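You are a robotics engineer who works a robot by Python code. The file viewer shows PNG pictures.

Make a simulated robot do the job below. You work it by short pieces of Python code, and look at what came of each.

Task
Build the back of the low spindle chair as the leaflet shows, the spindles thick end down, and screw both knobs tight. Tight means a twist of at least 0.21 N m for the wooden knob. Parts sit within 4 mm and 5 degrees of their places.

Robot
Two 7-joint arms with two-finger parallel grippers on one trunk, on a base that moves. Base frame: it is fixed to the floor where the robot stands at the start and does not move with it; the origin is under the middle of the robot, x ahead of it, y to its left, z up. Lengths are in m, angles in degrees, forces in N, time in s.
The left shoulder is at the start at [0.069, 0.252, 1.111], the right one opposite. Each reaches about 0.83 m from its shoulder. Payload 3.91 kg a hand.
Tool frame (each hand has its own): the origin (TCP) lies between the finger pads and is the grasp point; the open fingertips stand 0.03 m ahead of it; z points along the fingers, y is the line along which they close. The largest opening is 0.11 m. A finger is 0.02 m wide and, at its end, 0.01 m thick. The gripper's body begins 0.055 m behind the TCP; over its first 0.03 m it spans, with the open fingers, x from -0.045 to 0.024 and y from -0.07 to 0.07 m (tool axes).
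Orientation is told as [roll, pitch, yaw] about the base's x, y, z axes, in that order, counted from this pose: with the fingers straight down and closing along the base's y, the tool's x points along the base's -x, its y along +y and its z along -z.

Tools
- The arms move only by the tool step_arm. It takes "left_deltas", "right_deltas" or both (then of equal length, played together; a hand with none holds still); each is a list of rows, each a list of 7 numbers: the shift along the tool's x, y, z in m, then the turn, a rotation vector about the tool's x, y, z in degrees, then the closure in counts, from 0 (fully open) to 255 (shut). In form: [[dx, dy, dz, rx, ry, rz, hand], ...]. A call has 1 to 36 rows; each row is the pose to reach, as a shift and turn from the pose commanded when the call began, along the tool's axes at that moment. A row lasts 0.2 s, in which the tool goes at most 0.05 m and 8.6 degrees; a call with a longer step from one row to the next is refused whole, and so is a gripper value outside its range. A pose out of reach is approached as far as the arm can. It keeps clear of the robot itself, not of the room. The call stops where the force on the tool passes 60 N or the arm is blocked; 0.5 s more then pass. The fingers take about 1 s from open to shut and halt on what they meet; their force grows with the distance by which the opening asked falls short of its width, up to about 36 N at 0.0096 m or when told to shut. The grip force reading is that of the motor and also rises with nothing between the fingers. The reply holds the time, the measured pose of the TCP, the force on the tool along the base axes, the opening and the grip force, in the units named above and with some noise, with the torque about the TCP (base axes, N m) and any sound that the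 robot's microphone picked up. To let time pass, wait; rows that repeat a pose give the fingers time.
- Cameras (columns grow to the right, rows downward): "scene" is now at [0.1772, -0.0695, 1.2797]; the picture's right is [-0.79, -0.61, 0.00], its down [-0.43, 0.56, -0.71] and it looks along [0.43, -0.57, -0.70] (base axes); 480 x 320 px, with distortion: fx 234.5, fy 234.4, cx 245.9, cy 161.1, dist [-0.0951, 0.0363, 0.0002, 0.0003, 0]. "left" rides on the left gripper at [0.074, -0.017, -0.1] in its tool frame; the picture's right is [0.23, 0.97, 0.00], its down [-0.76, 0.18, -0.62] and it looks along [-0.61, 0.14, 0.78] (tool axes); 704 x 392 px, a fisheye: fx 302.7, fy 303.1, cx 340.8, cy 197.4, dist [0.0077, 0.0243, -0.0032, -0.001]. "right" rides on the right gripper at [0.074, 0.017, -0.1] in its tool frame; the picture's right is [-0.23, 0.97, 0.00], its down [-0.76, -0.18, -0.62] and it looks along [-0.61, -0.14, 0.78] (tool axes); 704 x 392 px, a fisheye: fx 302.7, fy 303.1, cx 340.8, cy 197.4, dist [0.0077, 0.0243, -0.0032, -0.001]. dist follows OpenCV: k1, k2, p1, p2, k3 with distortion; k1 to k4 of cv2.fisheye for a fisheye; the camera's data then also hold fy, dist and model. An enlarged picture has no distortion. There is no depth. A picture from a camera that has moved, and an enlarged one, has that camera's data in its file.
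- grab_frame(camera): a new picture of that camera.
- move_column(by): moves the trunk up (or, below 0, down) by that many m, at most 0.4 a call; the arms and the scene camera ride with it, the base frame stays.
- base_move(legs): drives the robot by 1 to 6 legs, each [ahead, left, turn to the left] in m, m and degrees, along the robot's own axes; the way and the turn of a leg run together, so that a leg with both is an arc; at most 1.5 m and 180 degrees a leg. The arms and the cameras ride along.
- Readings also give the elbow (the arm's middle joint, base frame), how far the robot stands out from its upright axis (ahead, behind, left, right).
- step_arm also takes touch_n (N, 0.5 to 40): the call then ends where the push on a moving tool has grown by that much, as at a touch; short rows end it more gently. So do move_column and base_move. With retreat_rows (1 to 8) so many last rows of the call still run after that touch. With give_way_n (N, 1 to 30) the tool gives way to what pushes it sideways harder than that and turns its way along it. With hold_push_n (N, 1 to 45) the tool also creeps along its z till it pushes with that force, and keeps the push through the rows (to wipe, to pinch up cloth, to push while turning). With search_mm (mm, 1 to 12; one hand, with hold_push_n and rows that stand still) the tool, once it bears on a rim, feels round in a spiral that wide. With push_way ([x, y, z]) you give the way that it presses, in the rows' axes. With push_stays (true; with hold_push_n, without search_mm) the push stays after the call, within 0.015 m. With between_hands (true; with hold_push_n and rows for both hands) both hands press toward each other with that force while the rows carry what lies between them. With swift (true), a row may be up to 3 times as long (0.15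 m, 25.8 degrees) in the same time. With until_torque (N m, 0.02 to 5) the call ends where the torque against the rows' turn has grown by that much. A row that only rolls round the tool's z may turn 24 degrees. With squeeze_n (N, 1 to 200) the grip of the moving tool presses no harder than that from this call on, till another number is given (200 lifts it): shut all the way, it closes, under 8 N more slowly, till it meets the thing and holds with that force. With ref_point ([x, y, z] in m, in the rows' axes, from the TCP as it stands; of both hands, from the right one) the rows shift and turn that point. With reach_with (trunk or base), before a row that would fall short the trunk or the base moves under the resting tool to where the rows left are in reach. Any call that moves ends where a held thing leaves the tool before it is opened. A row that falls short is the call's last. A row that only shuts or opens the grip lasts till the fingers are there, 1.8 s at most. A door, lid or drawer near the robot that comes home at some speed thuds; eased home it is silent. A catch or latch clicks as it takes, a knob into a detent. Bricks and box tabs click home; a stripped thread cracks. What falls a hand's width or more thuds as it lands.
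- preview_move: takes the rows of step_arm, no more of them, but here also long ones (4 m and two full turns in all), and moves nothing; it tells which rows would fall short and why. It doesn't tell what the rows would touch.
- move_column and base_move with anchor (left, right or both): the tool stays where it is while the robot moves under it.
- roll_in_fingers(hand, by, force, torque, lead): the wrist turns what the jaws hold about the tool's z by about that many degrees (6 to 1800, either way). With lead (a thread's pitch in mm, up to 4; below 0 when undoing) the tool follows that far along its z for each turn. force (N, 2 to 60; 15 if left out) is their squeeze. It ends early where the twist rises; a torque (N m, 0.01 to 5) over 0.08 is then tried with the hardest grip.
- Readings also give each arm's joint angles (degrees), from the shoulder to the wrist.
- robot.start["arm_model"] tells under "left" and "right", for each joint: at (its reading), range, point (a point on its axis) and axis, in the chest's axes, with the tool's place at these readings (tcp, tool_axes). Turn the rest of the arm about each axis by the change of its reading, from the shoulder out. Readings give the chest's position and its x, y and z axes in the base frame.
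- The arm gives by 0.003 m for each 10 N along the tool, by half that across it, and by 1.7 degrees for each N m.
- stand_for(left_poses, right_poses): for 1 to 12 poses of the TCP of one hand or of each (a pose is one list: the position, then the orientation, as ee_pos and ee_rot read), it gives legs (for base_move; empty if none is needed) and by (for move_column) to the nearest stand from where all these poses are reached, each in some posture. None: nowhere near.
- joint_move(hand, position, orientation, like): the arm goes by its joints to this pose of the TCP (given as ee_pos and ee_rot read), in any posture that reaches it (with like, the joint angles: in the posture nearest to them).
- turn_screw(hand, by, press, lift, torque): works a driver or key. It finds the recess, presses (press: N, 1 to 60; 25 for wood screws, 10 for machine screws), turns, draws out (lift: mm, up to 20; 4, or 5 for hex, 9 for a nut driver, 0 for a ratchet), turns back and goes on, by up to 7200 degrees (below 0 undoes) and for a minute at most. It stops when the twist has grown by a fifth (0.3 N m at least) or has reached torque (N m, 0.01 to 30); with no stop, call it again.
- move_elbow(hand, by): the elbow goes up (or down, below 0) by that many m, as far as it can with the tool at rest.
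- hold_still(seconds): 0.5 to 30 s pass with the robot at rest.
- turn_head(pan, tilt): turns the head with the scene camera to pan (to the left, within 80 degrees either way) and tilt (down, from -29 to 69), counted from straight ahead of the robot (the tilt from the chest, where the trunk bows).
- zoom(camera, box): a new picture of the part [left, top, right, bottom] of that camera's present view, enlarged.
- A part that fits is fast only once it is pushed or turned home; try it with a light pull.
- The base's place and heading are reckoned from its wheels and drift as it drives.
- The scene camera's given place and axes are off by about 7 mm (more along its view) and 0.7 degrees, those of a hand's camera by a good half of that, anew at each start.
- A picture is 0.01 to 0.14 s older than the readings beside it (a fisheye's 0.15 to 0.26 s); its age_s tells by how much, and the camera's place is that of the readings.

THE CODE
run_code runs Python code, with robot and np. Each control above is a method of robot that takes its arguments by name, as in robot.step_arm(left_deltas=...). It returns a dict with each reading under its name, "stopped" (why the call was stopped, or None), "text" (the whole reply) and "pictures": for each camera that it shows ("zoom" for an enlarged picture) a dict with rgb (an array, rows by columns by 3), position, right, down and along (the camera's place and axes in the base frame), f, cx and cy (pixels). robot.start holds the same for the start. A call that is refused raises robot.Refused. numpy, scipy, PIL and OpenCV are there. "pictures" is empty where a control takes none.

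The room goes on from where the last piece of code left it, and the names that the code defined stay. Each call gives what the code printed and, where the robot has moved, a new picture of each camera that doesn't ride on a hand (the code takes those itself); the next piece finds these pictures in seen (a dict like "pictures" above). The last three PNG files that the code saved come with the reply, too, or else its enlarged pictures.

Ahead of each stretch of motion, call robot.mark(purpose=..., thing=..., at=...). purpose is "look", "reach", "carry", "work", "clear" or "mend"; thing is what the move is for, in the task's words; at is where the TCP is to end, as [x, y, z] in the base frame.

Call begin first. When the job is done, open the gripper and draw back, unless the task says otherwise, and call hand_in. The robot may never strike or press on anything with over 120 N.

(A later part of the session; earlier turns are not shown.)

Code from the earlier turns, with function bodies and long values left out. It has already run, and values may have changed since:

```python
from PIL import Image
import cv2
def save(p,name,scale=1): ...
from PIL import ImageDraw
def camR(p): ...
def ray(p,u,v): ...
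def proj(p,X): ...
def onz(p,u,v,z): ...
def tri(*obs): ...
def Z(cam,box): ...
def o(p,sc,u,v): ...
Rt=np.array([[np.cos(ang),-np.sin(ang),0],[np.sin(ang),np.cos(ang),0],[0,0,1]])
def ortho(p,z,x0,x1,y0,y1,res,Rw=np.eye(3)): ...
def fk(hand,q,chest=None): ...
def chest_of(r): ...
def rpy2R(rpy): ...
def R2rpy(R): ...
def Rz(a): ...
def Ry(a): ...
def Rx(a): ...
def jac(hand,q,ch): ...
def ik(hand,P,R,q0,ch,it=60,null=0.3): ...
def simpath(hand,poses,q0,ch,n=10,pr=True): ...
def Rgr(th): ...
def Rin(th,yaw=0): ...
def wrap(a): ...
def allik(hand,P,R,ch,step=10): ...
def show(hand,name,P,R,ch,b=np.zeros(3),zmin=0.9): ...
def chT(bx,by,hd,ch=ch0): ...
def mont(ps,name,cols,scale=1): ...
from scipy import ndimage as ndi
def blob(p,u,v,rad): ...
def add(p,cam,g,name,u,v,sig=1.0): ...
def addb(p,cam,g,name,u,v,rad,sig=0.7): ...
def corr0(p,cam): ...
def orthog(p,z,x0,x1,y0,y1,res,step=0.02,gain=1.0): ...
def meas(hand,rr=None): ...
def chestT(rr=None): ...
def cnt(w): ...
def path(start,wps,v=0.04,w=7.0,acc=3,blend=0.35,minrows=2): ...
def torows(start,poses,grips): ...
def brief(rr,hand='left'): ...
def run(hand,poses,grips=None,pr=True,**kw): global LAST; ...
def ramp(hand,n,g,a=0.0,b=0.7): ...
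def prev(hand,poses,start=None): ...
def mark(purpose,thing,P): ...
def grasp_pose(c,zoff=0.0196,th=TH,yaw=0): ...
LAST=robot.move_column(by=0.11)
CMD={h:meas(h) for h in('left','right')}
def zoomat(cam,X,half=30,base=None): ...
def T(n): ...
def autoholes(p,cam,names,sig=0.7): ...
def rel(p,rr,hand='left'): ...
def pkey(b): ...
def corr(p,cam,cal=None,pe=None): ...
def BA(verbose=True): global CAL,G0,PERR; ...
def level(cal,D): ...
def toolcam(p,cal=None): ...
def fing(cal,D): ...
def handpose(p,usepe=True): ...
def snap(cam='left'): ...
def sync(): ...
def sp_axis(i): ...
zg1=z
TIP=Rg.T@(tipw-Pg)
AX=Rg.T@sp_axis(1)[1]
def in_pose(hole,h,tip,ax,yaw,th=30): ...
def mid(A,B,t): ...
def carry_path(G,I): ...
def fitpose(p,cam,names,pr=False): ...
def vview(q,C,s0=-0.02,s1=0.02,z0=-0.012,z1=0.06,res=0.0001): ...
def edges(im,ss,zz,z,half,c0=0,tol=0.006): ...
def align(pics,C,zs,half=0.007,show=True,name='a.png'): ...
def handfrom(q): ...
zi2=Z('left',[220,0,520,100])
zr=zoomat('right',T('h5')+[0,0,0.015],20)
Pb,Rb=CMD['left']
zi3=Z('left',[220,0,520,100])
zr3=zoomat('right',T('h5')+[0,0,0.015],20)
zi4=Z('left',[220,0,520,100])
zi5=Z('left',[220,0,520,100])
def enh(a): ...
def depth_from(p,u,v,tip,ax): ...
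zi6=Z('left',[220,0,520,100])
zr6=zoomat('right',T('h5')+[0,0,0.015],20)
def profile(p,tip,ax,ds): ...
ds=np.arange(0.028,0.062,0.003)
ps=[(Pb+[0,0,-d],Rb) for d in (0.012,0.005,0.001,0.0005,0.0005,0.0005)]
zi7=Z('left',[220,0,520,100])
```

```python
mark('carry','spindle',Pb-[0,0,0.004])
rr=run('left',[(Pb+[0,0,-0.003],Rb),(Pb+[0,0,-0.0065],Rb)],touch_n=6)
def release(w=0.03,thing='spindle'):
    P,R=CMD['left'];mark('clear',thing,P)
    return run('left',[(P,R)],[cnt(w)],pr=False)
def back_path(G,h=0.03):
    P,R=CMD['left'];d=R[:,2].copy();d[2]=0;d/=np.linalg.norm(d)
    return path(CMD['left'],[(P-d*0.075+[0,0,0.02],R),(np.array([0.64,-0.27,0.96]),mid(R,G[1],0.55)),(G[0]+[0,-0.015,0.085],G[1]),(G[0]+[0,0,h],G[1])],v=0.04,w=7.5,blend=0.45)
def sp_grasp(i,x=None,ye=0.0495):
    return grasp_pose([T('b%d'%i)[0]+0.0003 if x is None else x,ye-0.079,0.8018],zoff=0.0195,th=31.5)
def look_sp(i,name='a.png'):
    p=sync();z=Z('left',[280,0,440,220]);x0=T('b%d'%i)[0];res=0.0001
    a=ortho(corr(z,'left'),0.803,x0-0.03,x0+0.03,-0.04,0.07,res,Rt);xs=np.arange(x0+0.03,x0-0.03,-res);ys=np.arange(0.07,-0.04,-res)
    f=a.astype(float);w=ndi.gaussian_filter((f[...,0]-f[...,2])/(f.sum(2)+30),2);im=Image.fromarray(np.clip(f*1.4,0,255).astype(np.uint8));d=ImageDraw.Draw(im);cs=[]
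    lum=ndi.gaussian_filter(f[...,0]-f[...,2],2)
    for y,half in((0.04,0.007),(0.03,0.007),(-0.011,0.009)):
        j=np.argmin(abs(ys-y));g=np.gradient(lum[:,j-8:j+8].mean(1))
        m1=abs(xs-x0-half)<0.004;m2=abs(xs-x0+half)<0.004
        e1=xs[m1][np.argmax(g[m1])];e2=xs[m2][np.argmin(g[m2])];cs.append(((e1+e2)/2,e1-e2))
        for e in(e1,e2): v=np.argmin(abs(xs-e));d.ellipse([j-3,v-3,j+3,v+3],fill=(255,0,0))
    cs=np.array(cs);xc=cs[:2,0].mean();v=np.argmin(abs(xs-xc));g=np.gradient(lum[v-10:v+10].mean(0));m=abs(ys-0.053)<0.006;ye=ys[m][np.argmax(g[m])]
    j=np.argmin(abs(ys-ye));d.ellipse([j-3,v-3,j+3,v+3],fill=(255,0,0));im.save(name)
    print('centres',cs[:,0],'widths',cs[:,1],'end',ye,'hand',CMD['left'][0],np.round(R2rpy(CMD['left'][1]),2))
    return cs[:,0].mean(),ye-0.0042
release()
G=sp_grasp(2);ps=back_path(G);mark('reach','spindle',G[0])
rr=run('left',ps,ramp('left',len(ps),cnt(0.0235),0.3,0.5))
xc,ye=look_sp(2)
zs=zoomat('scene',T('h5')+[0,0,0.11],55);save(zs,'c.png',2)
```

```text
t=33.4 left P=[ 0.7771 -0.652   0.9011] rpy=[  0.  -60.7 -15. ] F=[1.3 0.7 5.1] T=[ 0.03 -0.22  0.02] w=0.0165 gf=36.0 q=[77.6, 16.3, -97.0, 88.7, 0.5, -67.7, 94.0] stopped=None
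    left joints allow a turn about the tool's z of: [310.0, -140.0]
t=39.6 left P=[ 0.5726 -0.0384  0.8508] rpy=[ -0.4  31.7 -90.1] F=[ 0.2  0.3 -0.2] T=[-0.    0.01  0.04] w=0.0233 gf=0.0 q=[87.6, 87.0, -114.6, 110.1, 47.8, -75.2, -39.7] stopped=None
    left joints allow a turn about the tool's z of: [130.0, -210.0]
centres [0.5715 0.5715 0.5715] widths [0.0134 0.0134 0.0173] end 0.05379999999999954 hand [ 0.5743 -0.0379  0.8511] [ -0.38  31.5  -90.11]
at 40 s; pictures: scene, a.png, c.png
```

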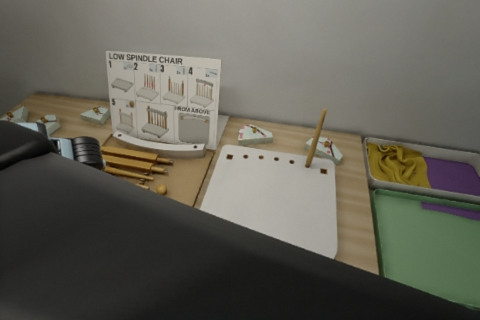

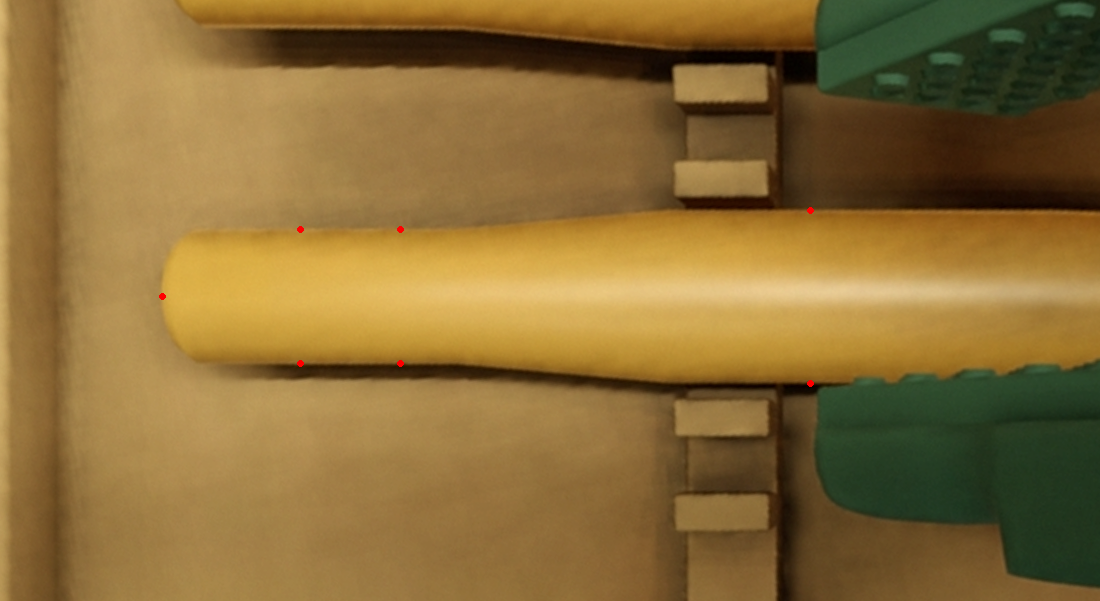

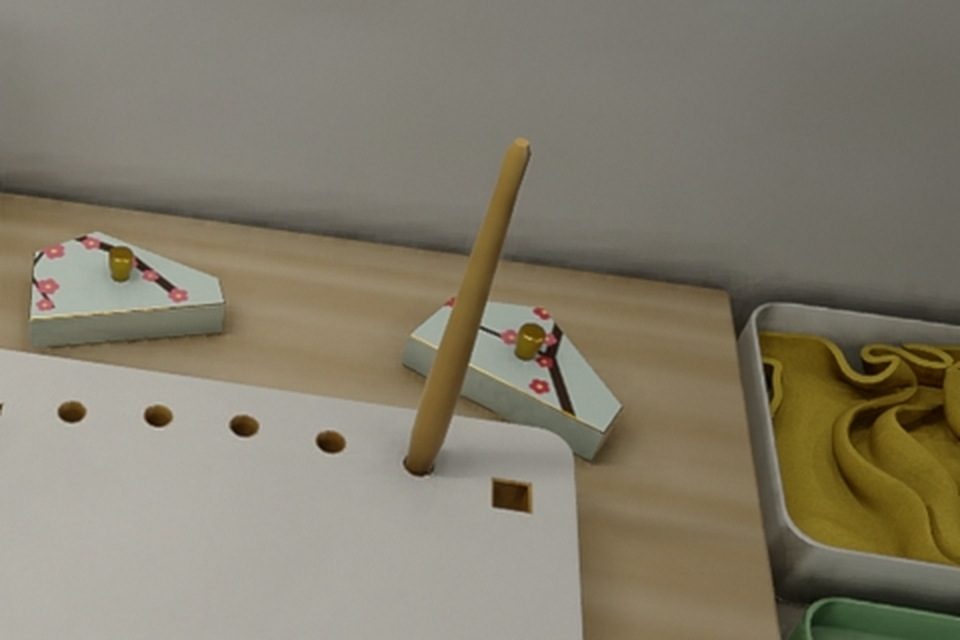

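```python
qs=fitpose(zs,'scene',['h1','h2','h3','h4','pR'],True)
print('top',Rt.T@onz(qs,*o(None,2,522,143)[1:],1.056)-T('h5'))
def pick_sp(i,xc,ye):
    G=sp_grasp(i,xc,ye);P0=CMD['left'][0]
    ps=[(np.r_[G[0][:2],P0[2]-0.006],G[1]),(G[0]+[0,0,0.012],G[1]),(G[0]+[0,0,0.003],G[1]),G]
    rr=run('left',ps,pr=False)
    F=np.array(rr['left_wrist_force'])
    assert not rr['stopped'] and np.linalg.norm(F)<3,rr['text']
    rr=run('left',[G],[255])
    p=sync();z=Z('left',[280,0,440,220]);print('hand',CMD['left'][0],np.round(R2rpy(CMD['left'][1]),2))
    return z
def end_px(z):
    """pixel of the thick end's middle, by matching the first grasp's picture"""
    g=lambda p:(p['rgb'][...,0].astype(np.float32)-p['rgb'][...,2])
    t=g(zg1)[25:135,325:455];m=cv2.matchTemplate(g(z)[0:190,280:500],t,cv2.TM_CCOEFF_NORMED);_,s_,_,l=cv2.minMaxLoc(m)
    return np.array([387.8,77.0])+[l[0]+280-325,l[1]-25],s_
def inhand(z):
    uv,s_=end_px(z);Pg,Rg=CMD['left'];tipw=Rt.T@onz(corr(z,'left'),*uv,0.8039)
    tip=Rg.T@(tipw-Pg);ax=Rg.T@sp_axis(1)[1];ax[1]=0.002;ax/=np.linalg.norm(ax);print('end',uv,round(s_,2),'tip',tip,'ax',ax);return tip,ax
def to_hole(hn,tip,ax,yaw=-15,h=0.017):
    I=in_pose(T(hn)+[0.002,0.001,0],h,tip,ax,yaw);ps=carry_path(CMD['left'],I);mark('carry','spindle',I[0]-[0,0,h+0.023])
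    rr=run('left',ps);p=sync();P,R=CMD['left'];print('tip',P+R@tip-T(hn),'axis',R@ax)
    zl=Z('left',[220,0,520,100]);zr=zoomat('right',T(hn)+[0,0,0.012],20);mont([zl,zr],'b.png',2);return zl,zr
z=pick_sp(2,xc,ye);TIP,AX=inhand(z)
zl,zr=to_hole('h4',TIP,AX)
```

```text
scene h1 [ 0.3 -0.3] 119
scene h2 [ 0.3 -0.2] 121
scene h3 [ 0.2 -0.3] 123
scene h4 [ 0.3 -0.2] 133
scene pR [ 0.4 -0.4] 293
  pe [-0.   0.   0.1] [-0.02 -0.02  0.01] res [ 0.   0.   0.  -0.   0.1  0.  -0.  -0.  -0.1  0.1]
top [ 0.0004 -0.0001  0.2155]
t=41.2 left P=[ 0.5696 -0.0397  0.8193] rpy=[  0.2  31.6 -90.3] F=[0.4 0.4 0.6] T=[-0.05  0.01  0.01] w=0.0163 gf=36.1 q=[83.8, 83.6, -116.2, 106.9, 45.3, -70.7, -35.7] stopped=None
    left joints allow a turn about the tool's z of: [140.0, -210.0]
hand [ 0.5713 -0.04    0.8191] [  0.11  31.62 -90.3 ]
end [381.8  81. ] 0.99 tip [ 0.0673 -0.0008  0.0593] ax [0.8654 0.002  0.501 ]
t=45.8 left P=[ 0.7852 -0.6018  0.9452] rpy=[ -0.1 -59.7 -14.9] F=[ 0.4 -0.6  0.1] T=[-0.01  0.02 -0.01] w=0.016 gf=36.3 q=[79.5, 26.0, -92.3, 99.2, 4.8, -68.6, 88.1] stopped=None
    left joints allow a turn about the tool's z of: [310.0, -150.0]
tip [0.0031 0.0002 0.0167] axis [ 0.0008  0.0006 -1.    ]
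at 46 s; pictures: scene, b.png
```

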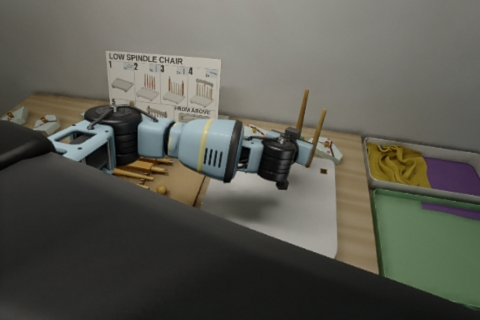

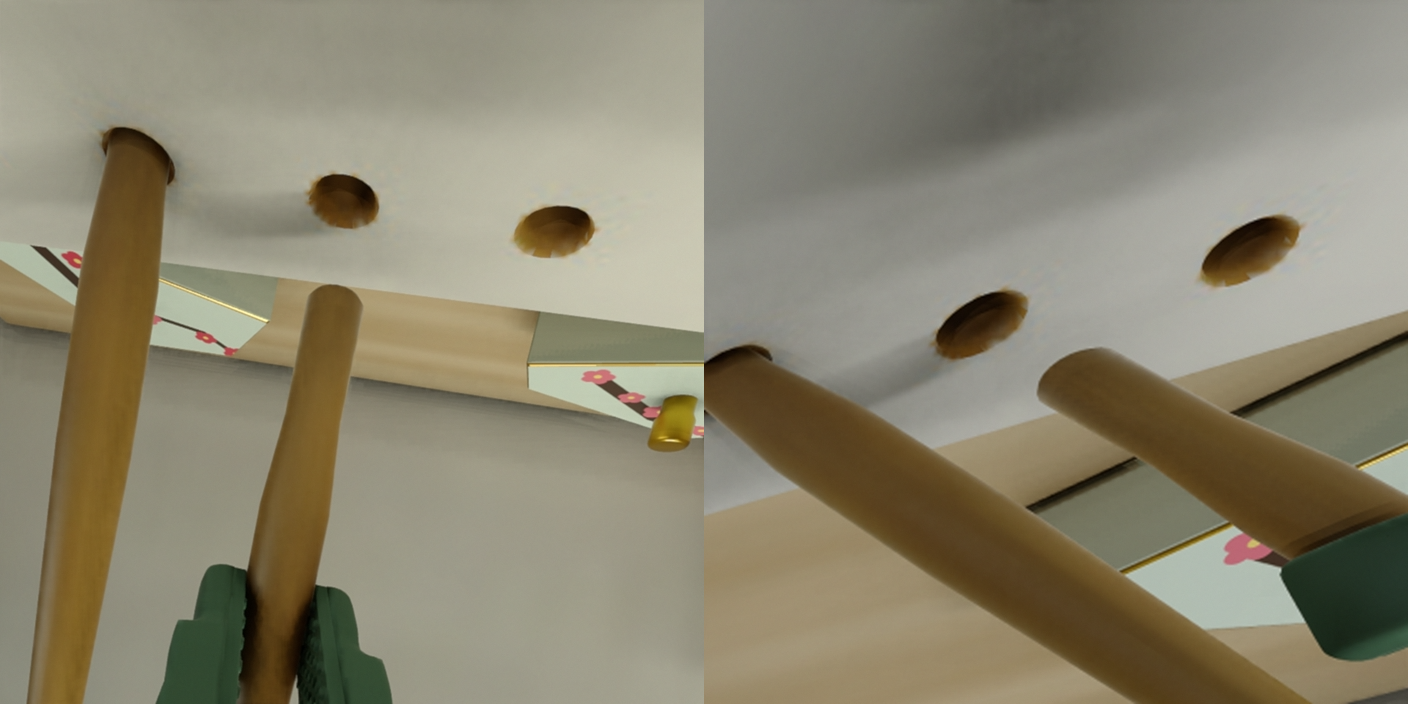

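```python
def measure(hn,nb,zl,zr,tip,ax):
    ql=fitpose(zl,'left',[hn]+nb,True);qr=fitpose(zr,'right',[hn]+nb,True)
    P,R=handfrom(ql);e=P+R@tip-T(hn);print('tip by fitted left cam',e,R@ax)
    off=align([ql,qr],T(hn),e[2]+np.array([0.004,0.008,0.012,0.016]));print('off mm',off*1000);return off,e[2]
off,h=measure('h4',['h3'],zl,zr,TIP,AX)
```

```text
left h4 [ -5.8 -17.4] 3053
left h3 [ -9.7 -18.1] 3213
  pe [ 0.9  3.9 -1.1] [-0.27  0.16  0.14] res [-1.1  0.1  1.2  0.3]
right h4 [ -1.8 -10.5] 4241
right h3 [ -0.5 -11.3] 4409
  pe [0.5 0.2 0.1] [-0.12 -0.    0.1 ] res [ 0.6 -0.1 -0.5  0.1]
tip by fitted left cam [0.0021 0.0026 0.0207] [ 0.005   0.0021 -1.    ]
  centre mm [-3.1  1.1 -3.1 -3.1] width [12.6 21.7 13.1 12.8] e [-0.1534 -0.9882]
  centre mm [-0.4 -0.5 -0.5 -0.3] width [13.6 13.5 13.5 13.2] e [ 0.6818 -0.7315]
off mm [2.3278 2.7505]
at 46 s; pictures: a.png
```

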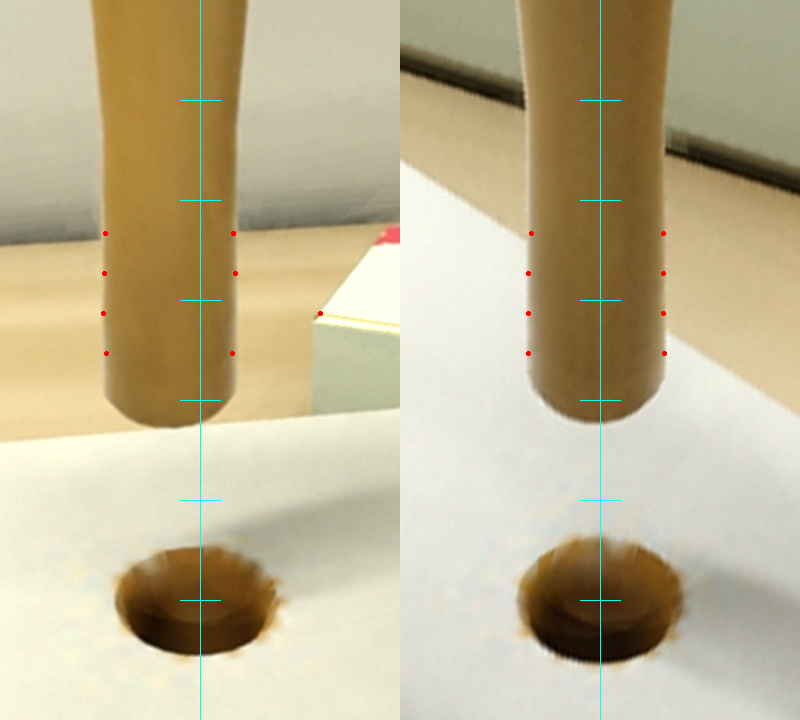

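```python
def insert(hn,off,h,depth=0.0235,touch=8):
    P0,R0_=CMD['left'];P1=P0-np.r_[off,0]
    ps=[(P1-[0,0,min(0.004,h/3)],R0_)]+[(P1-[0,0,d],R0_) for d in np.arange(0.008,h+depth+0.008,0.0045)]
    rr=run('left',ps,touch_n=touch,pr=False);p=sync();dz=P0[2]-CMD['left'][0][2]
    print('stopped' if rr['stopped'] else 'not stopped','depth mm',round((dz-h)*1000,1),'moved',CMD['left'][0]-P0,'F',rr['left_wrist_force'])
    zl=Z('left',[220,0,520,100]);zr=zoomat('right',T(hn)+[0,0,0.012],20);mont([zl,zr],'b.png',2)
    return dz-h
d=insert('h4',off*0.95,h)
if d>0.021:
    release()
    G=sp_grasp(3);ps=back_path((G[0]-[0.001,0.001,0.001],G[1]));mark('reach','spindle',G[0])
    rr=run('left',ps,ramp('left',len(ps),cnt(0.0235),0.3,0.5))
    xc,ye=look_sp(3)
```

```text
stopped depth mm -5.4 moved [-0.0015 -0.0034 -0.0153] F [-0.5, 0.6, 0.0]
at 48 s; pictures: scene, b.png
```

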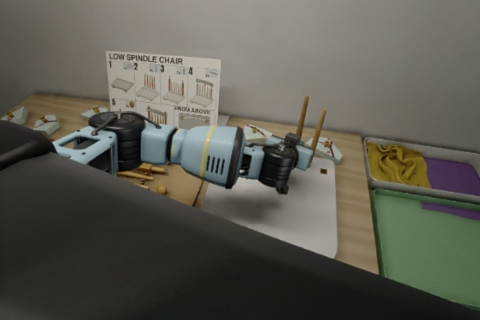

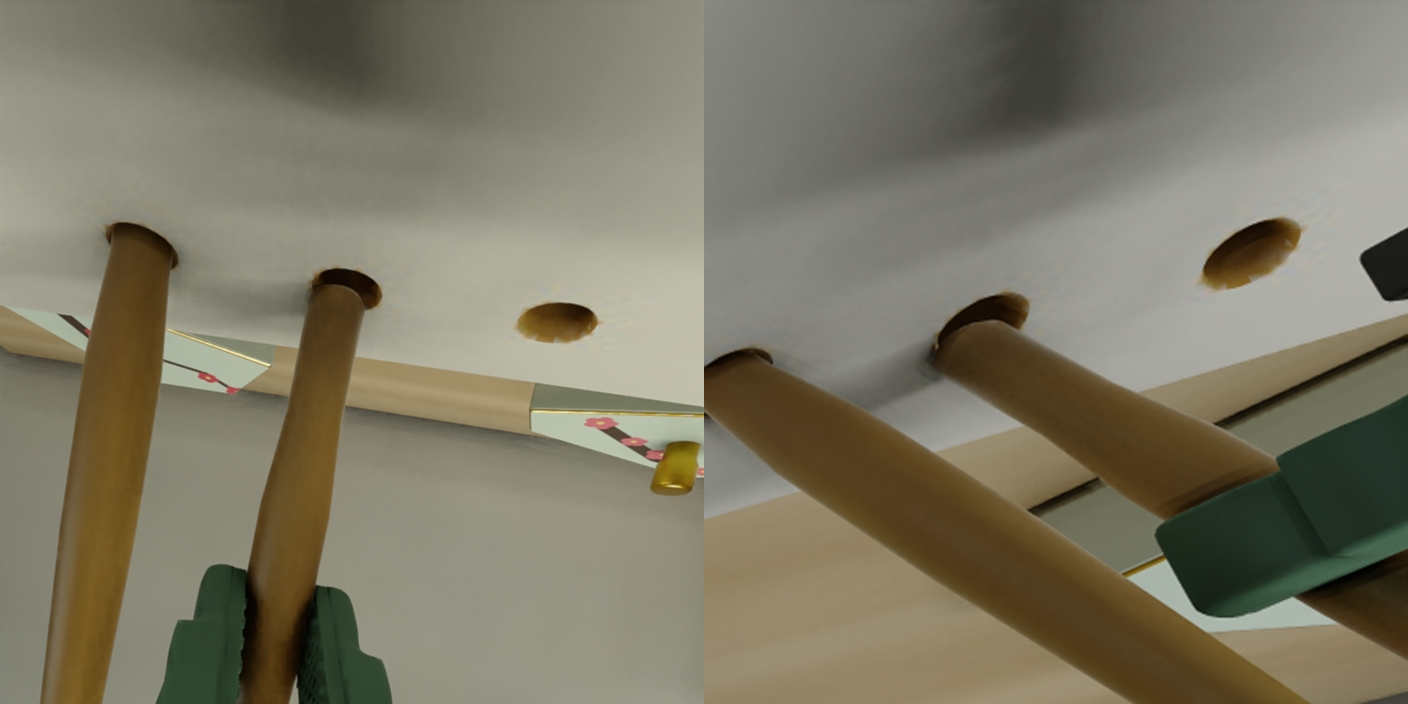

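```python
print(LAST['text'])
zl=Z('left',[220,0,520,100]);zr=zoomat('right',T('h4')+[0,0,0.012],20)
ql=fitpose(zl,'left',['h3'],True);qr=fitpose(zr,'right',['h3'],True)
P,R=handfrom(ql);e=P+R@TIP-T('h4');print(e)
off=align([ql,qr],T('h4'),np.array([0.007,0.009,0.011,0.013]));print(off*1000)
```

```text
t: 47.6
left_ee_pos: [0.4558, -0.8797, 0.9302]
left_ee_rot: [-0.2, -60.0, -39.6]
left_wrist_force: [-0.5, 0.6, 0.0]
left_ft_torque: [-0.02, -0.02, -0.01]
left_gripper_width: 0.016
left_gripper_force: 35.9
left_joint angles: [77.3, 25.1, -92.2, 97.4, 2.3, -67.7, 88.8]
left_elbow: [0.4037, -0.4804, 1.0904]
right_ee_pos: [-0.0666, -1.1335, 1.1958]
right_ee_rot: [0.0, -0.3, -34.7]
right_wrist_force: [-0.6, 0.4, -0.8]
right_ft_torque: [0.0, -0.04, 0.02]
right_gripper_width: 0.11
right_gripper_force: 0.1
right_joint angles: [36.9, 111.6, -6.1, 123.6, 116.5, -93.1, 28.8]
right_elbow: [-0.3694, -1.0763, 1.3548]
left joints allow a turn about the tool's z of: [310.0, -150.0]
trunk travel left (down, up): [-0.486, 0.028]
robot x, y, heading: [-0.0534, -0.6103, -35.0]
stands out: [0.606, 0.28, 0.428, 0.64]
chest position: [-0.0487, -0.6125, 1.2367]
chest axes: [[0.7978, -0.5521, -0.2422], [0.5691, 0.8223, 0.0], [0.1991, -0.1378, 0.9702]]
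head pan, tilt: [22.0, 50.0]
stopped in row 7 (left hand): the force on the tool changed by as much as was asked; the commanded pose now lies on the row's line, as far along as the tool got
left h3 [-3.9 -6.5] 2493
  pe [0.8 1.  0.2] [-0.1   0.06  0.09] res [0.1 0.1]
right h3 [ 2.3 -9.7] 4397
  pe [0.  0.2 0. ] [-0.08 -0.02  0.1 ] res [0. 0.]
[ 0.0024 -0.0024  0.0025]
  centre mm [1.6 1.7 1.7 1.7] width [13.  13.1 13.2 13.2] e [-0.1241 -0.9923]
  centre mm [4.2 4.3 4.2 4.3] width [13.1 13.2 13.3 13.4] e [ 0.6817 -0.7317]
[ 3.9079 -2.2019]
at 48 s; pictures: a.png
```

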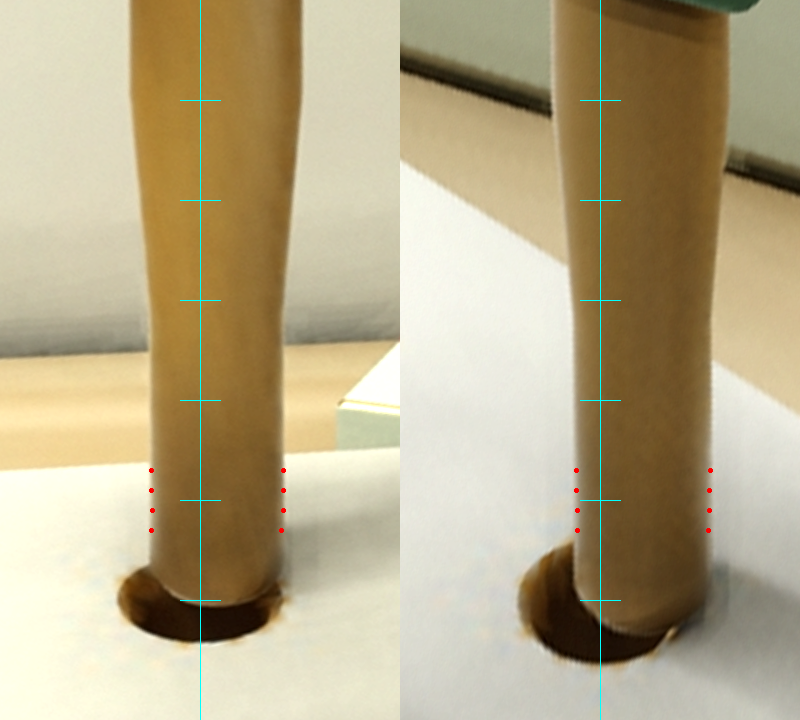

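```python
def remeasure(hn,nb,zs=np.array([0.007,0.009,0.011,0.013]),half=0.007):
    zl=Z('left',[220,0,520,100]);zr=zoomat('right',T(hn)+[0,0,0.012],20)
    ql=fitpose(zl,'left',nb,True);qr=fitpose(zr,'right',nb,True)
    P,R=handfrom(ql);e=P+R@TIP-T(hn);print('left only',e,R@AX)
    off=align([ql,qr],T(hn),zs,half);print('off mm',off*1000);return off,e[2]
P0,R0_=CMD['left']
rr=run('left',[(P0-np.r_[off*0.6,0],R0_),(P0-np.r_[off*0.9,0],R0_)])
p=sync();print(CMD['left'][0]-P0)
off,h=remeasure('h4',['h3'])
```

```text
t=48.4 left P=[ 0.7807 -0.6028  0.9293] rpy=[ -0.1 -60.  -14.7] F=[ 0.9 -0.6 -0.4] T=[-0.03  0.01  0.02] w=0.016 gf=35.4 q=[77.0, 25.5, -92.3, 98.3, 2.0, -68.3, 88.9] stopped=None
    left joints allow a turn about the tool's z of: [310.0, -150.0]
[-0.0035  0.0017 -0.0014]
left h3 [-4.  -4.1] 2207
  pe [0.7 0.7 0.1] [-0.06  0.06  0.07] res [0.1 0.1]
right h3 [-2.  -9.3] 4377
  pe [ 0.   0.2 -0. ] [-0.08  0.02  0.1 ] res [0. 0.]
left only [-0.0015 -0.0004  0.0006] [ 0.004   0.0023 -1.0001]
  centre mm [0.2 0.2 0.2 0.2] width [13.5 13.5 13.6 13.5] e [-0.1333 -0.9911]
  centre mm [0.3 0.2 0.3 0.2] width [13.2 13.3 13.4 13.5] e [ 0.6819 -0.7314]
off mm [ 0.116  -0.2679]
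at 48 s; pictures: scene, a.png
```

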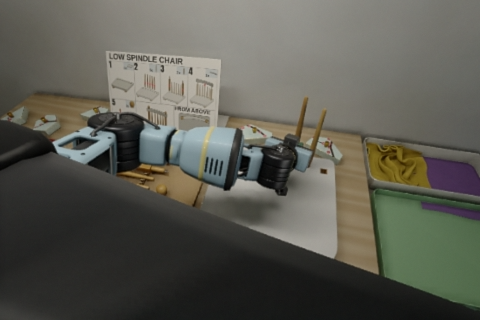

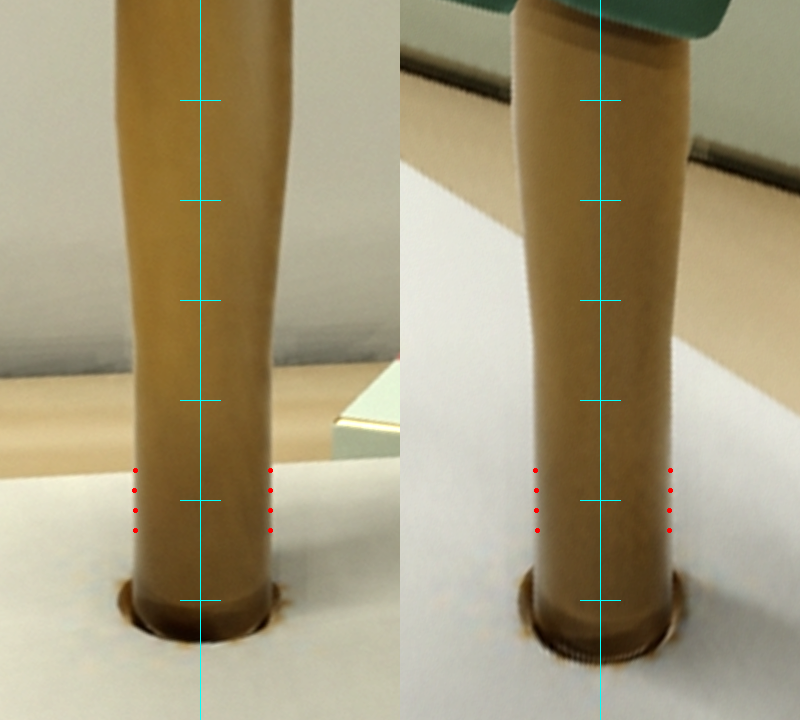

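```python
def insert(hn,off,h,depth=0.0235,touch=8):
    P0,R0_=CMD['left'];P1=P0-np.r_[off,0]
    ps=[(P1-[0,0,np.clip(h-0.003,0,0.003)+0.0005],R0_)]+[(P1-[0,0,d],R0_) for d in np.arange(0.006,h+depth+0.008,0.0045)]
    rr=run('left',ps,touch_n=touch,pr=False);p=sync();dz=P0[2]-CMD['left'][0][2]
    print('stopped' if rr['stopped'] else 'not stopped','depth mm',round((dz-h)*1000,1),'moved',CMD['left'][0]-P0,'F',rr['left_wrist_force'])
    zl=Z('left',[220,0,520,100]);zr=zoomat('right',T(hn)+[0,0,0.012],20);mont([zl,zr],'b.png',2)
    return dz-h
def next_sp(i):
    release()
    G=sp_grasp(i);ps=back_path((G[0]-[0.001,0.001,0.001],G[1]));ps+=[ps[-1]]*2;mark('reach','spindle',G[0])
    rr=run('left',ps,ramp('left',len(ps),cnt(0.0235),0.3,0.5))
    return look_sp(i)
d=insert('h4',off*0,0.0)
if d>0.020: xc,ye=next_sp(3)
```

```text
stopped depth mm 23.9 moved [-0.0011  0.0006 -0.0239] F [0.8, -0.4, 1.6]
t=55.9 left P=[ 0.6036 -0.0395  0.8501] rpy=[ -0.4  31.6 -90.1] F=[ 0.5  0.8 -0.4] T=[ 0.01 -0.03 -0.02] w=0.0238 gf=0.0 q=[89.3, 82.7, -114.7, 104.5, 50.9, -74.8, -41.9] stopped=None
    left joints allow a turn about the tool's z of: [130.0, -210.0]
centres [0.6054 0.6054 0.6054] widths [0.0139 0.0139 0.0179] end 0.05339999999999953 hand [ 0.6036 -0.0392  0.851 ] [ -0.56  31.37 -90.04]
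at 56 s; pictures: scene, b.png, a.png
```

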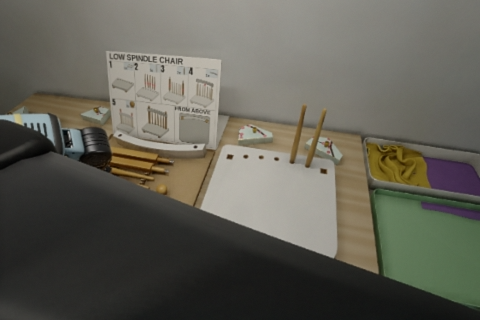

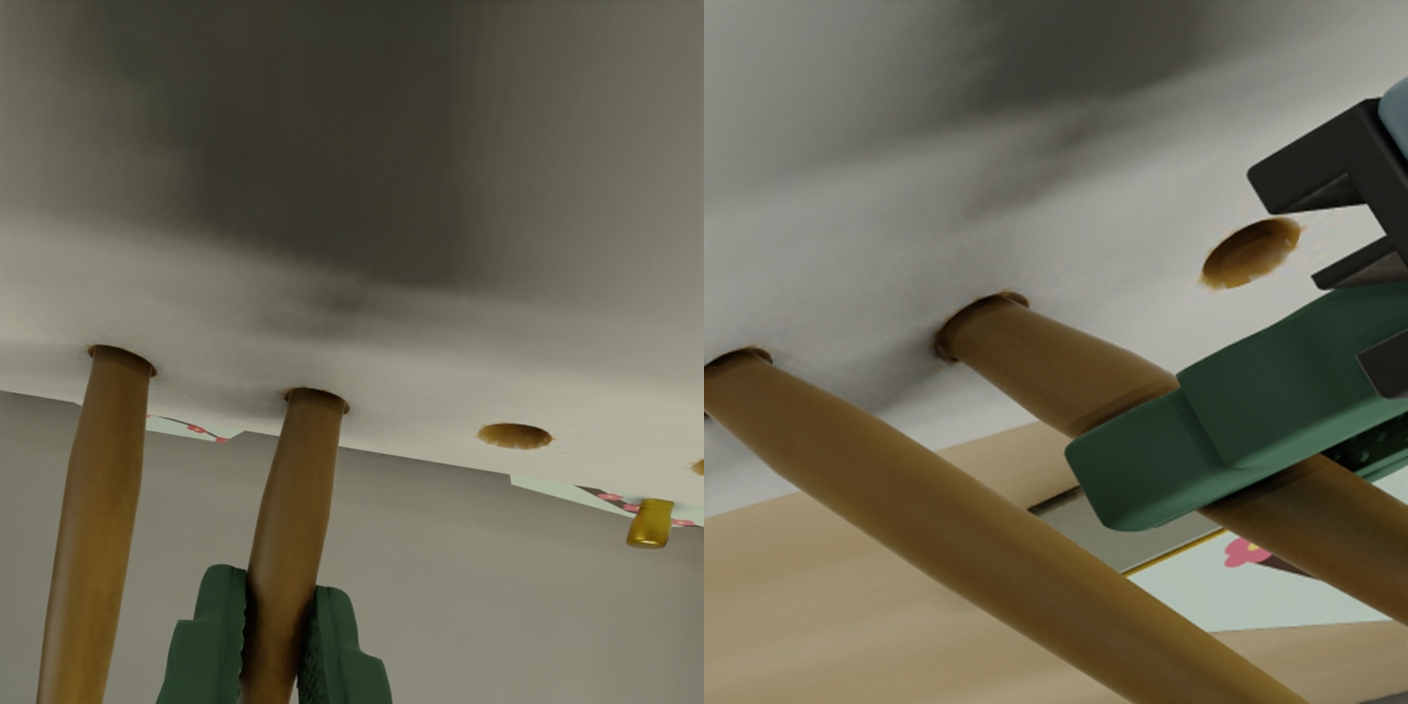

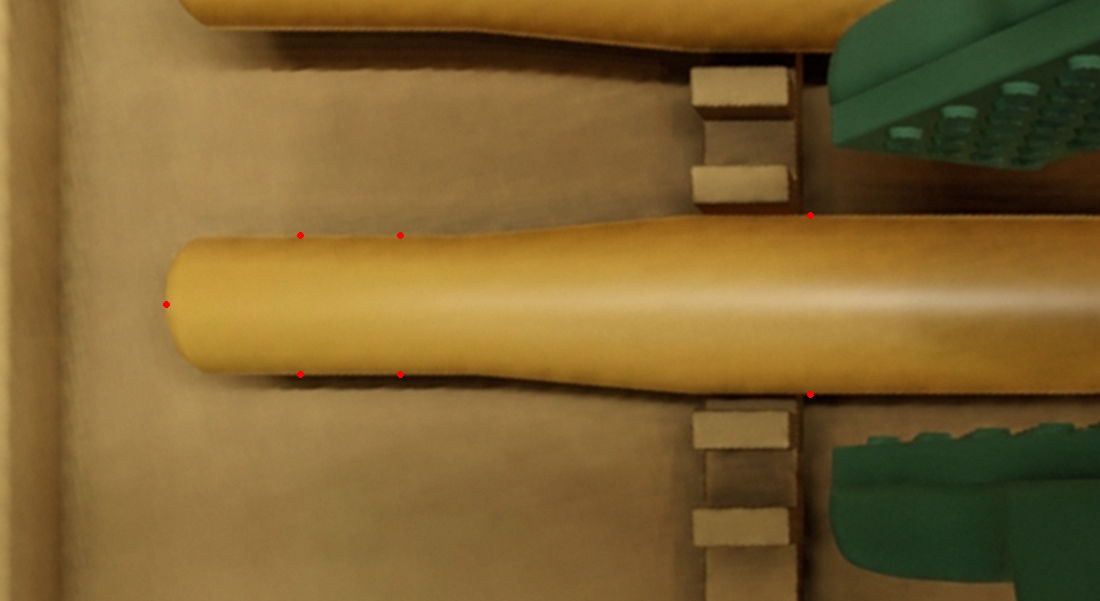

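```python
def to_hole(hn,tip,ax,yaw=-15,h=0.010,bias=(0,0,0),thing='spindle'):
    I=in_pose(T(hn)+bias,h,tip,ax,yaw);ps=carry_path(CMD['left'],I);ps+=[ps[-1]]*2;mark('carry',thing,I[0]-[0,0,h+0.024])
    rr=run('left',ps);p=sync();P,R=CMD['left'];print('tip',P+R@tip-T(hn),'axis',R@ax)
z=pick_sp(3,xc,ye);TIP,AX=inhand(z)
to_hole('h3',TIP,AX)
off,h=remeasure('h3',['h2'],np.array([0.014,0.017,0.02,0.023]))
```

```text
t=57.5 left P=[ 0.6053 -0.0416  0.8177] rpy=[  0.   31.7 -90.3] F=[ 0.8 -0.3  0.6] T=[-0.03 -0.04  0.  ] w=0.0164 gf=35.9 q=[85.4, 78.9, -115.8, 100.5, 49.2, -70.4, -38.7] stopped=None
    left joints allow a turn about the tool's z of: [140.0, -210.0]
hand [ 0.6069 -0.041   0.8172] [ -0.05  31.36 -90.27]
end [383.8  66. ] 0.99 tip [ 0.0693 -0.0013  0.0579] ax [0.8677 0.002  0.4972]
t=62.2 left P=[ 0.7878 -0.5555  0.9381] rpy=[  0.6 -60.1 -15.5] F=[-0.3 -0.4  0.1] T=[ 0.    0.   -0.02] w=0.0164 gf=35.7 q=[78.2, 33.2, -92.8, 103.3, 2.7, -65.6, 88.6] stopped=None
    left joints allow a turn about the tool's z of: [310.0, -160.0]
tip [ 0.001  -0.0006  0.0074] axis [ 0.002   0.0074 -1.    ]
left h2 [-0.7 -5.6] 3201
  pe [0.3 0.7 0.3] [-0.07  0.01  0.05] res [0.  0.1]
right h2 [  0.5 -10.1] 3748
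  pe [0.  0.2 0. ] [-0.09 -0.    0.11] res [0. 0.]
left only [ 0.0014 -0.0001  0.0082] [ 0.0033  0.008  -1.    ]
  centre mm [-0.4 -0.4 -0.4 -0.4] width [13.2 13.  13.  13.2] e [-0.136  -0.9907]
  centre mm [3.1 3.1 3.1 3. ] width [13.4 13.6 13.6 13.5] e [ 0.7193 -0.6947]
off mm [ 4.1499 -0.1658]
at 62 s; pictures: scene, a.png
```

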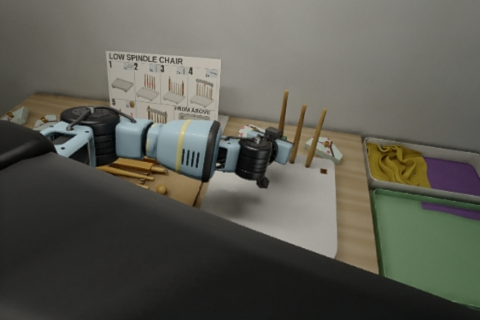

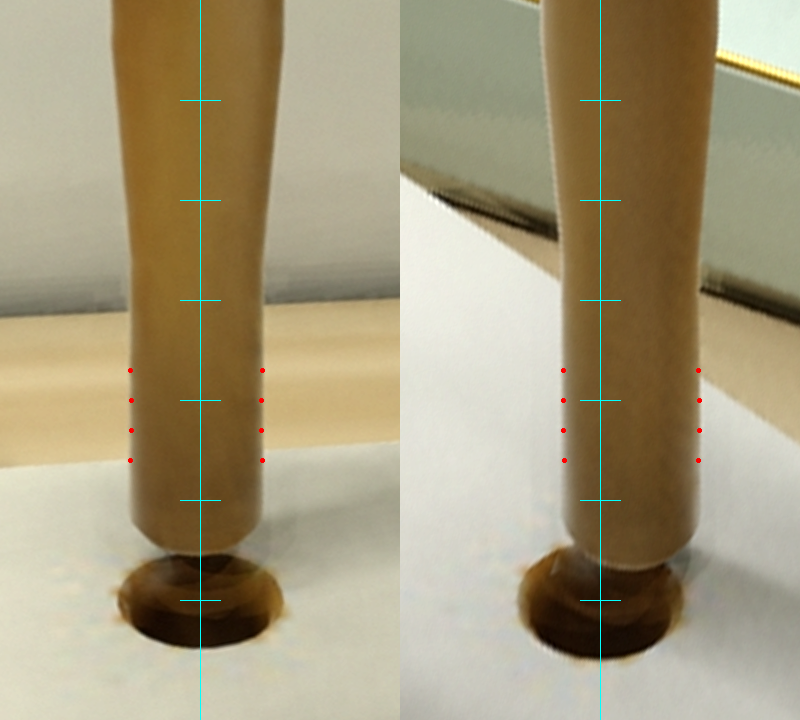

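```python
d=insert('h3',off*0.93,0.0068)
if d>0.020: xc,ye=next_sp(4)
```

```text
stopped depth mm 23.2 moved [-0.0052 -0.0012 -0.03  ] F [0.0, 0.1, 2.0]
t=70.3 left P=[ 0.6385 -0.037   0.849 ] rpy=[ -0.5  31.5 -90.2] F=[-0.5  0.5 -0.8] T=[-0.01  0.02  0.02] w=0.0237 gf=0.0 q=[93.1, 78.1, -117.2, 97.8, 54.1, -73.4, -44.5] stopped=None
    left joints allow a turn about the tool's z of: [130.0, -220.0]
centres [0.6424 0.6424 0.6424] widths [0.014  0.0139 0.018 ] end 0.05549999999999959 hand [ 0.6398 -0.0362  0.8506] [ -0.37  31.43 -90.14]
at 70 s; pictures: scene, b.png, a.png
```

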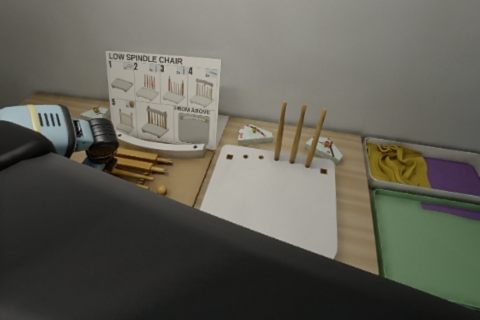

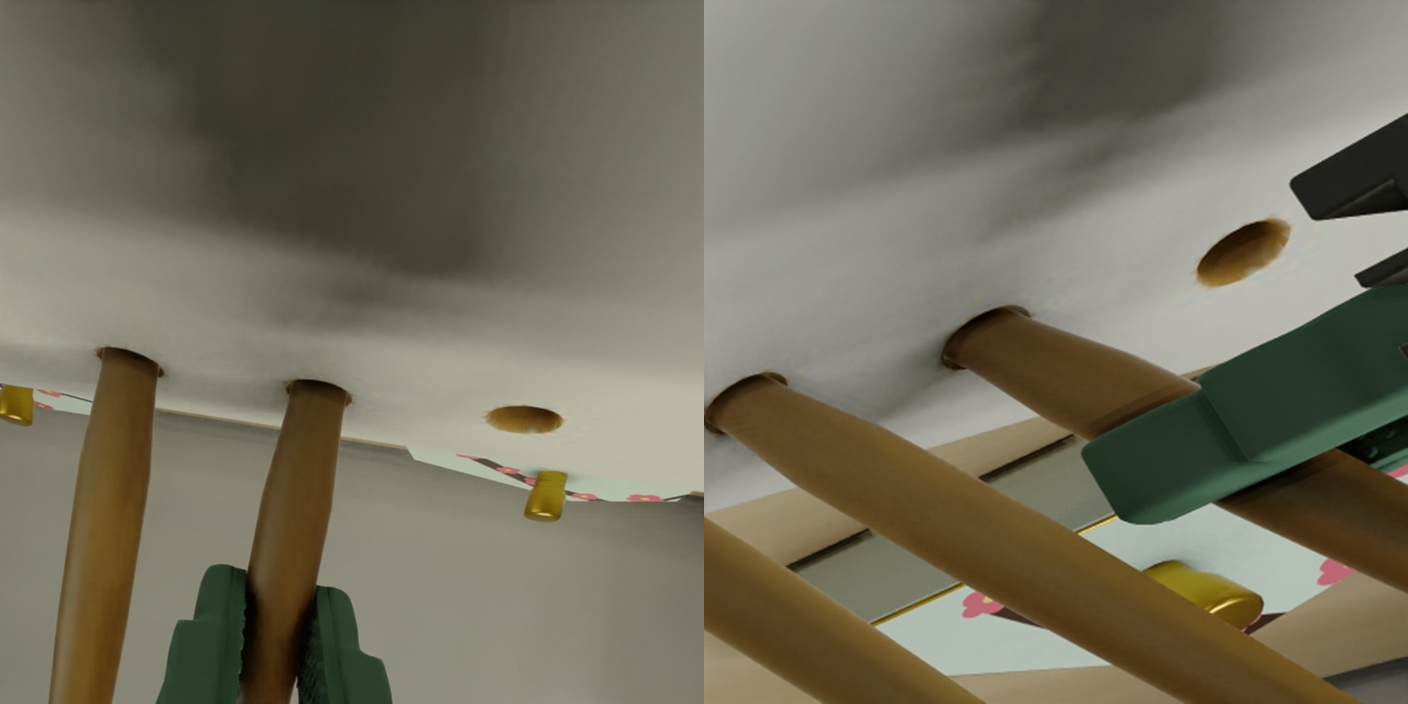

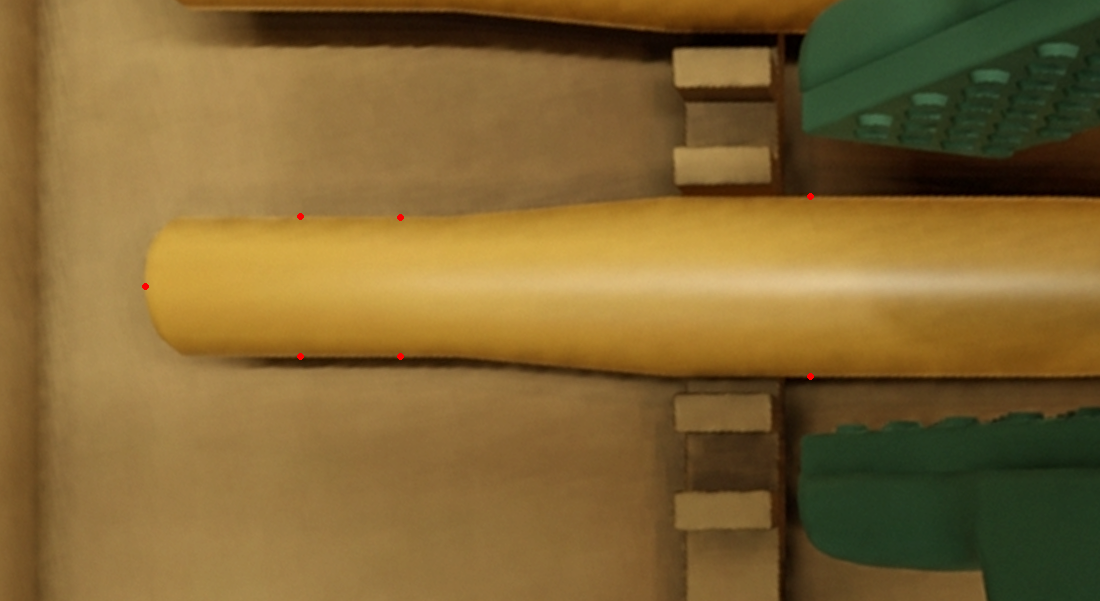

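```python
z=pick_sp(4,xc,ye);TIP,AX=inhand(z)
to_hole('h2',TIP,AX,h=0.011,bias=(-0.003,0,0))
off,h=remeasure('h2',['h1'],np.array([0.014,0.017,0.02,0.023]))
```

```text
t=72.0 left P=[ 0.6406 -0.0388  0.8173] rpy=[  0.   31.5 -90.1] F=[ 0.6 -0.5 -0.8] T=[ 0.01  0.02 -0.04] w=0.0164 gf=35.9 q=[88.8, 74.1, -117.8, 93.2, 53.5, -69.0, -41.8] stopped=None
    left joints allow a turn about the tool's z of: [130.0, -220.0]
hand [ 0.6429 -0.0404  0.8168] [ -0.15  31.43 -90.16]
end [389.8  72. ] 0.98 tip [ 0.0688 -0.0002  0.0572] ax [0.8671 0.002  0.4982]
t=76.7 left P=[ 0.7838 -0.5072  0.939 ] rpy=[ -0.4 -60.3 -14.6] F=[-0.6  0.2  0.1] T=[-0.02 -0.01  0.03] w=0.0164 gf=36.3 q=[79.2, 41.3, -94.7, 108.6, 2.0, -62.4, 90.4] stopped=None
    left joints allow a turn about the tool's z of: [310.0, -170.0]
tip [-0.0012 -0.0009  0.0106] axis [ 0.0007 -0.0021 -1.    ]
left h1 [-2.6 -6.7] 3540
  pe [0.6 0.8 0.3] [-0.08  0.03  0.07] res [0.1 0.1]
right h1 [-1.2 -8.4] 3194
  pe [0.  0.2 0. ] [-0.07  0.01  0.11] res [0. 0.]
left only [-0.0008  0.      0.0115] [ 0.0021 -0.0011 -1.    ]
  centre mm [0.1 0.2 0.2 0.1] width [13.5 13.2 13.2 13.4] e [-0.133  -0.9911]
  centre mm [0.6 0.6 0.6 0.6] width [13.5 13.6 13.6 13.6] e [ 0.7544 -0.6565]
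off mm [ 0.5746 -0.2537]
at 77 s; pictures: scene, a.png
```

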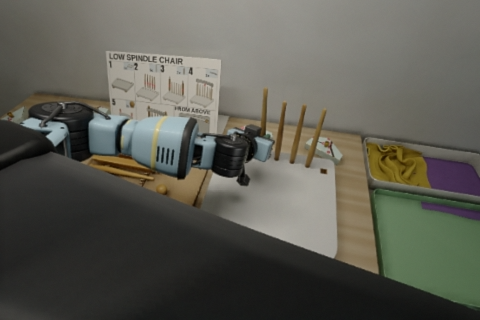

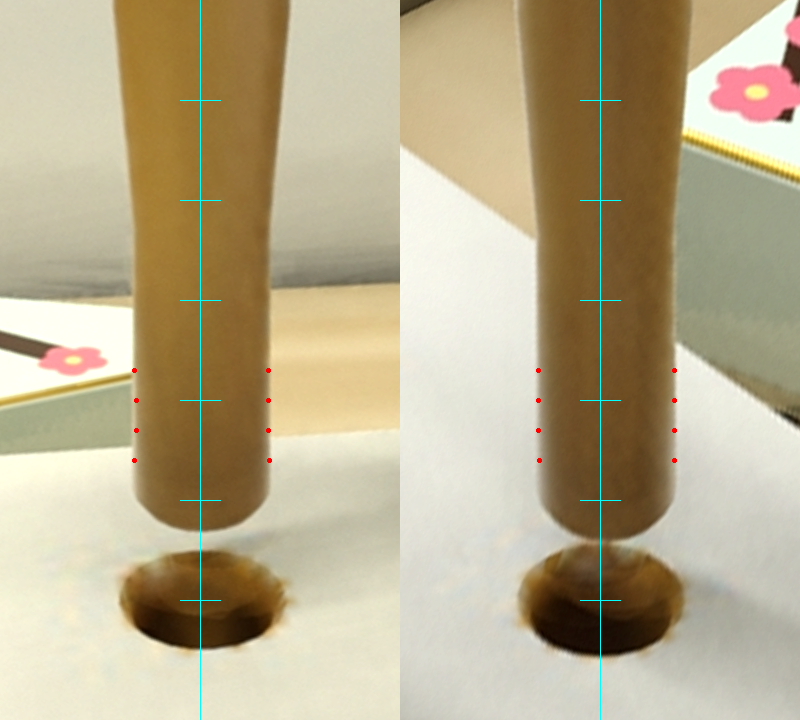

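```python
d=insert('h2',np.array([0.0004,0.0]),0.0107)
if d>0.020: xc,ye=next_sp(5)
z5=Z('left',[330,0,560,230]);save(z5,'c.png',2)
```

```text
stopped depth mm 23.7 moved [-0.0006  0.0014 -0.0344] F [0.0, -3.7, -0.6]
t=84.9 left P=[ 0.6705 -0.0395  0.8519] rpy=[ -0.4  31.8 -90. ] F=[ 0.6 -0.3  0.5] T=[-0.02  0.01  0.01] w=0.0231 gf=0.0 q=[93.5, 72.8, -117.0, 90.6, 57.4, -73.0, -47.0] stopped=None
    left joints allow a turn about the tool's z of: [130.0, -220.0]
centres [0.6767 0.6767 0.6767] widths [0.0139 0.0139 0.0179] end 0.054199999999999554 hand [ 0.6731 -0.0391  0.8526] [ -0.45  31.86 -89.9 ]
at 85 s; pictures: scene, b.png, a.png, c.png
```

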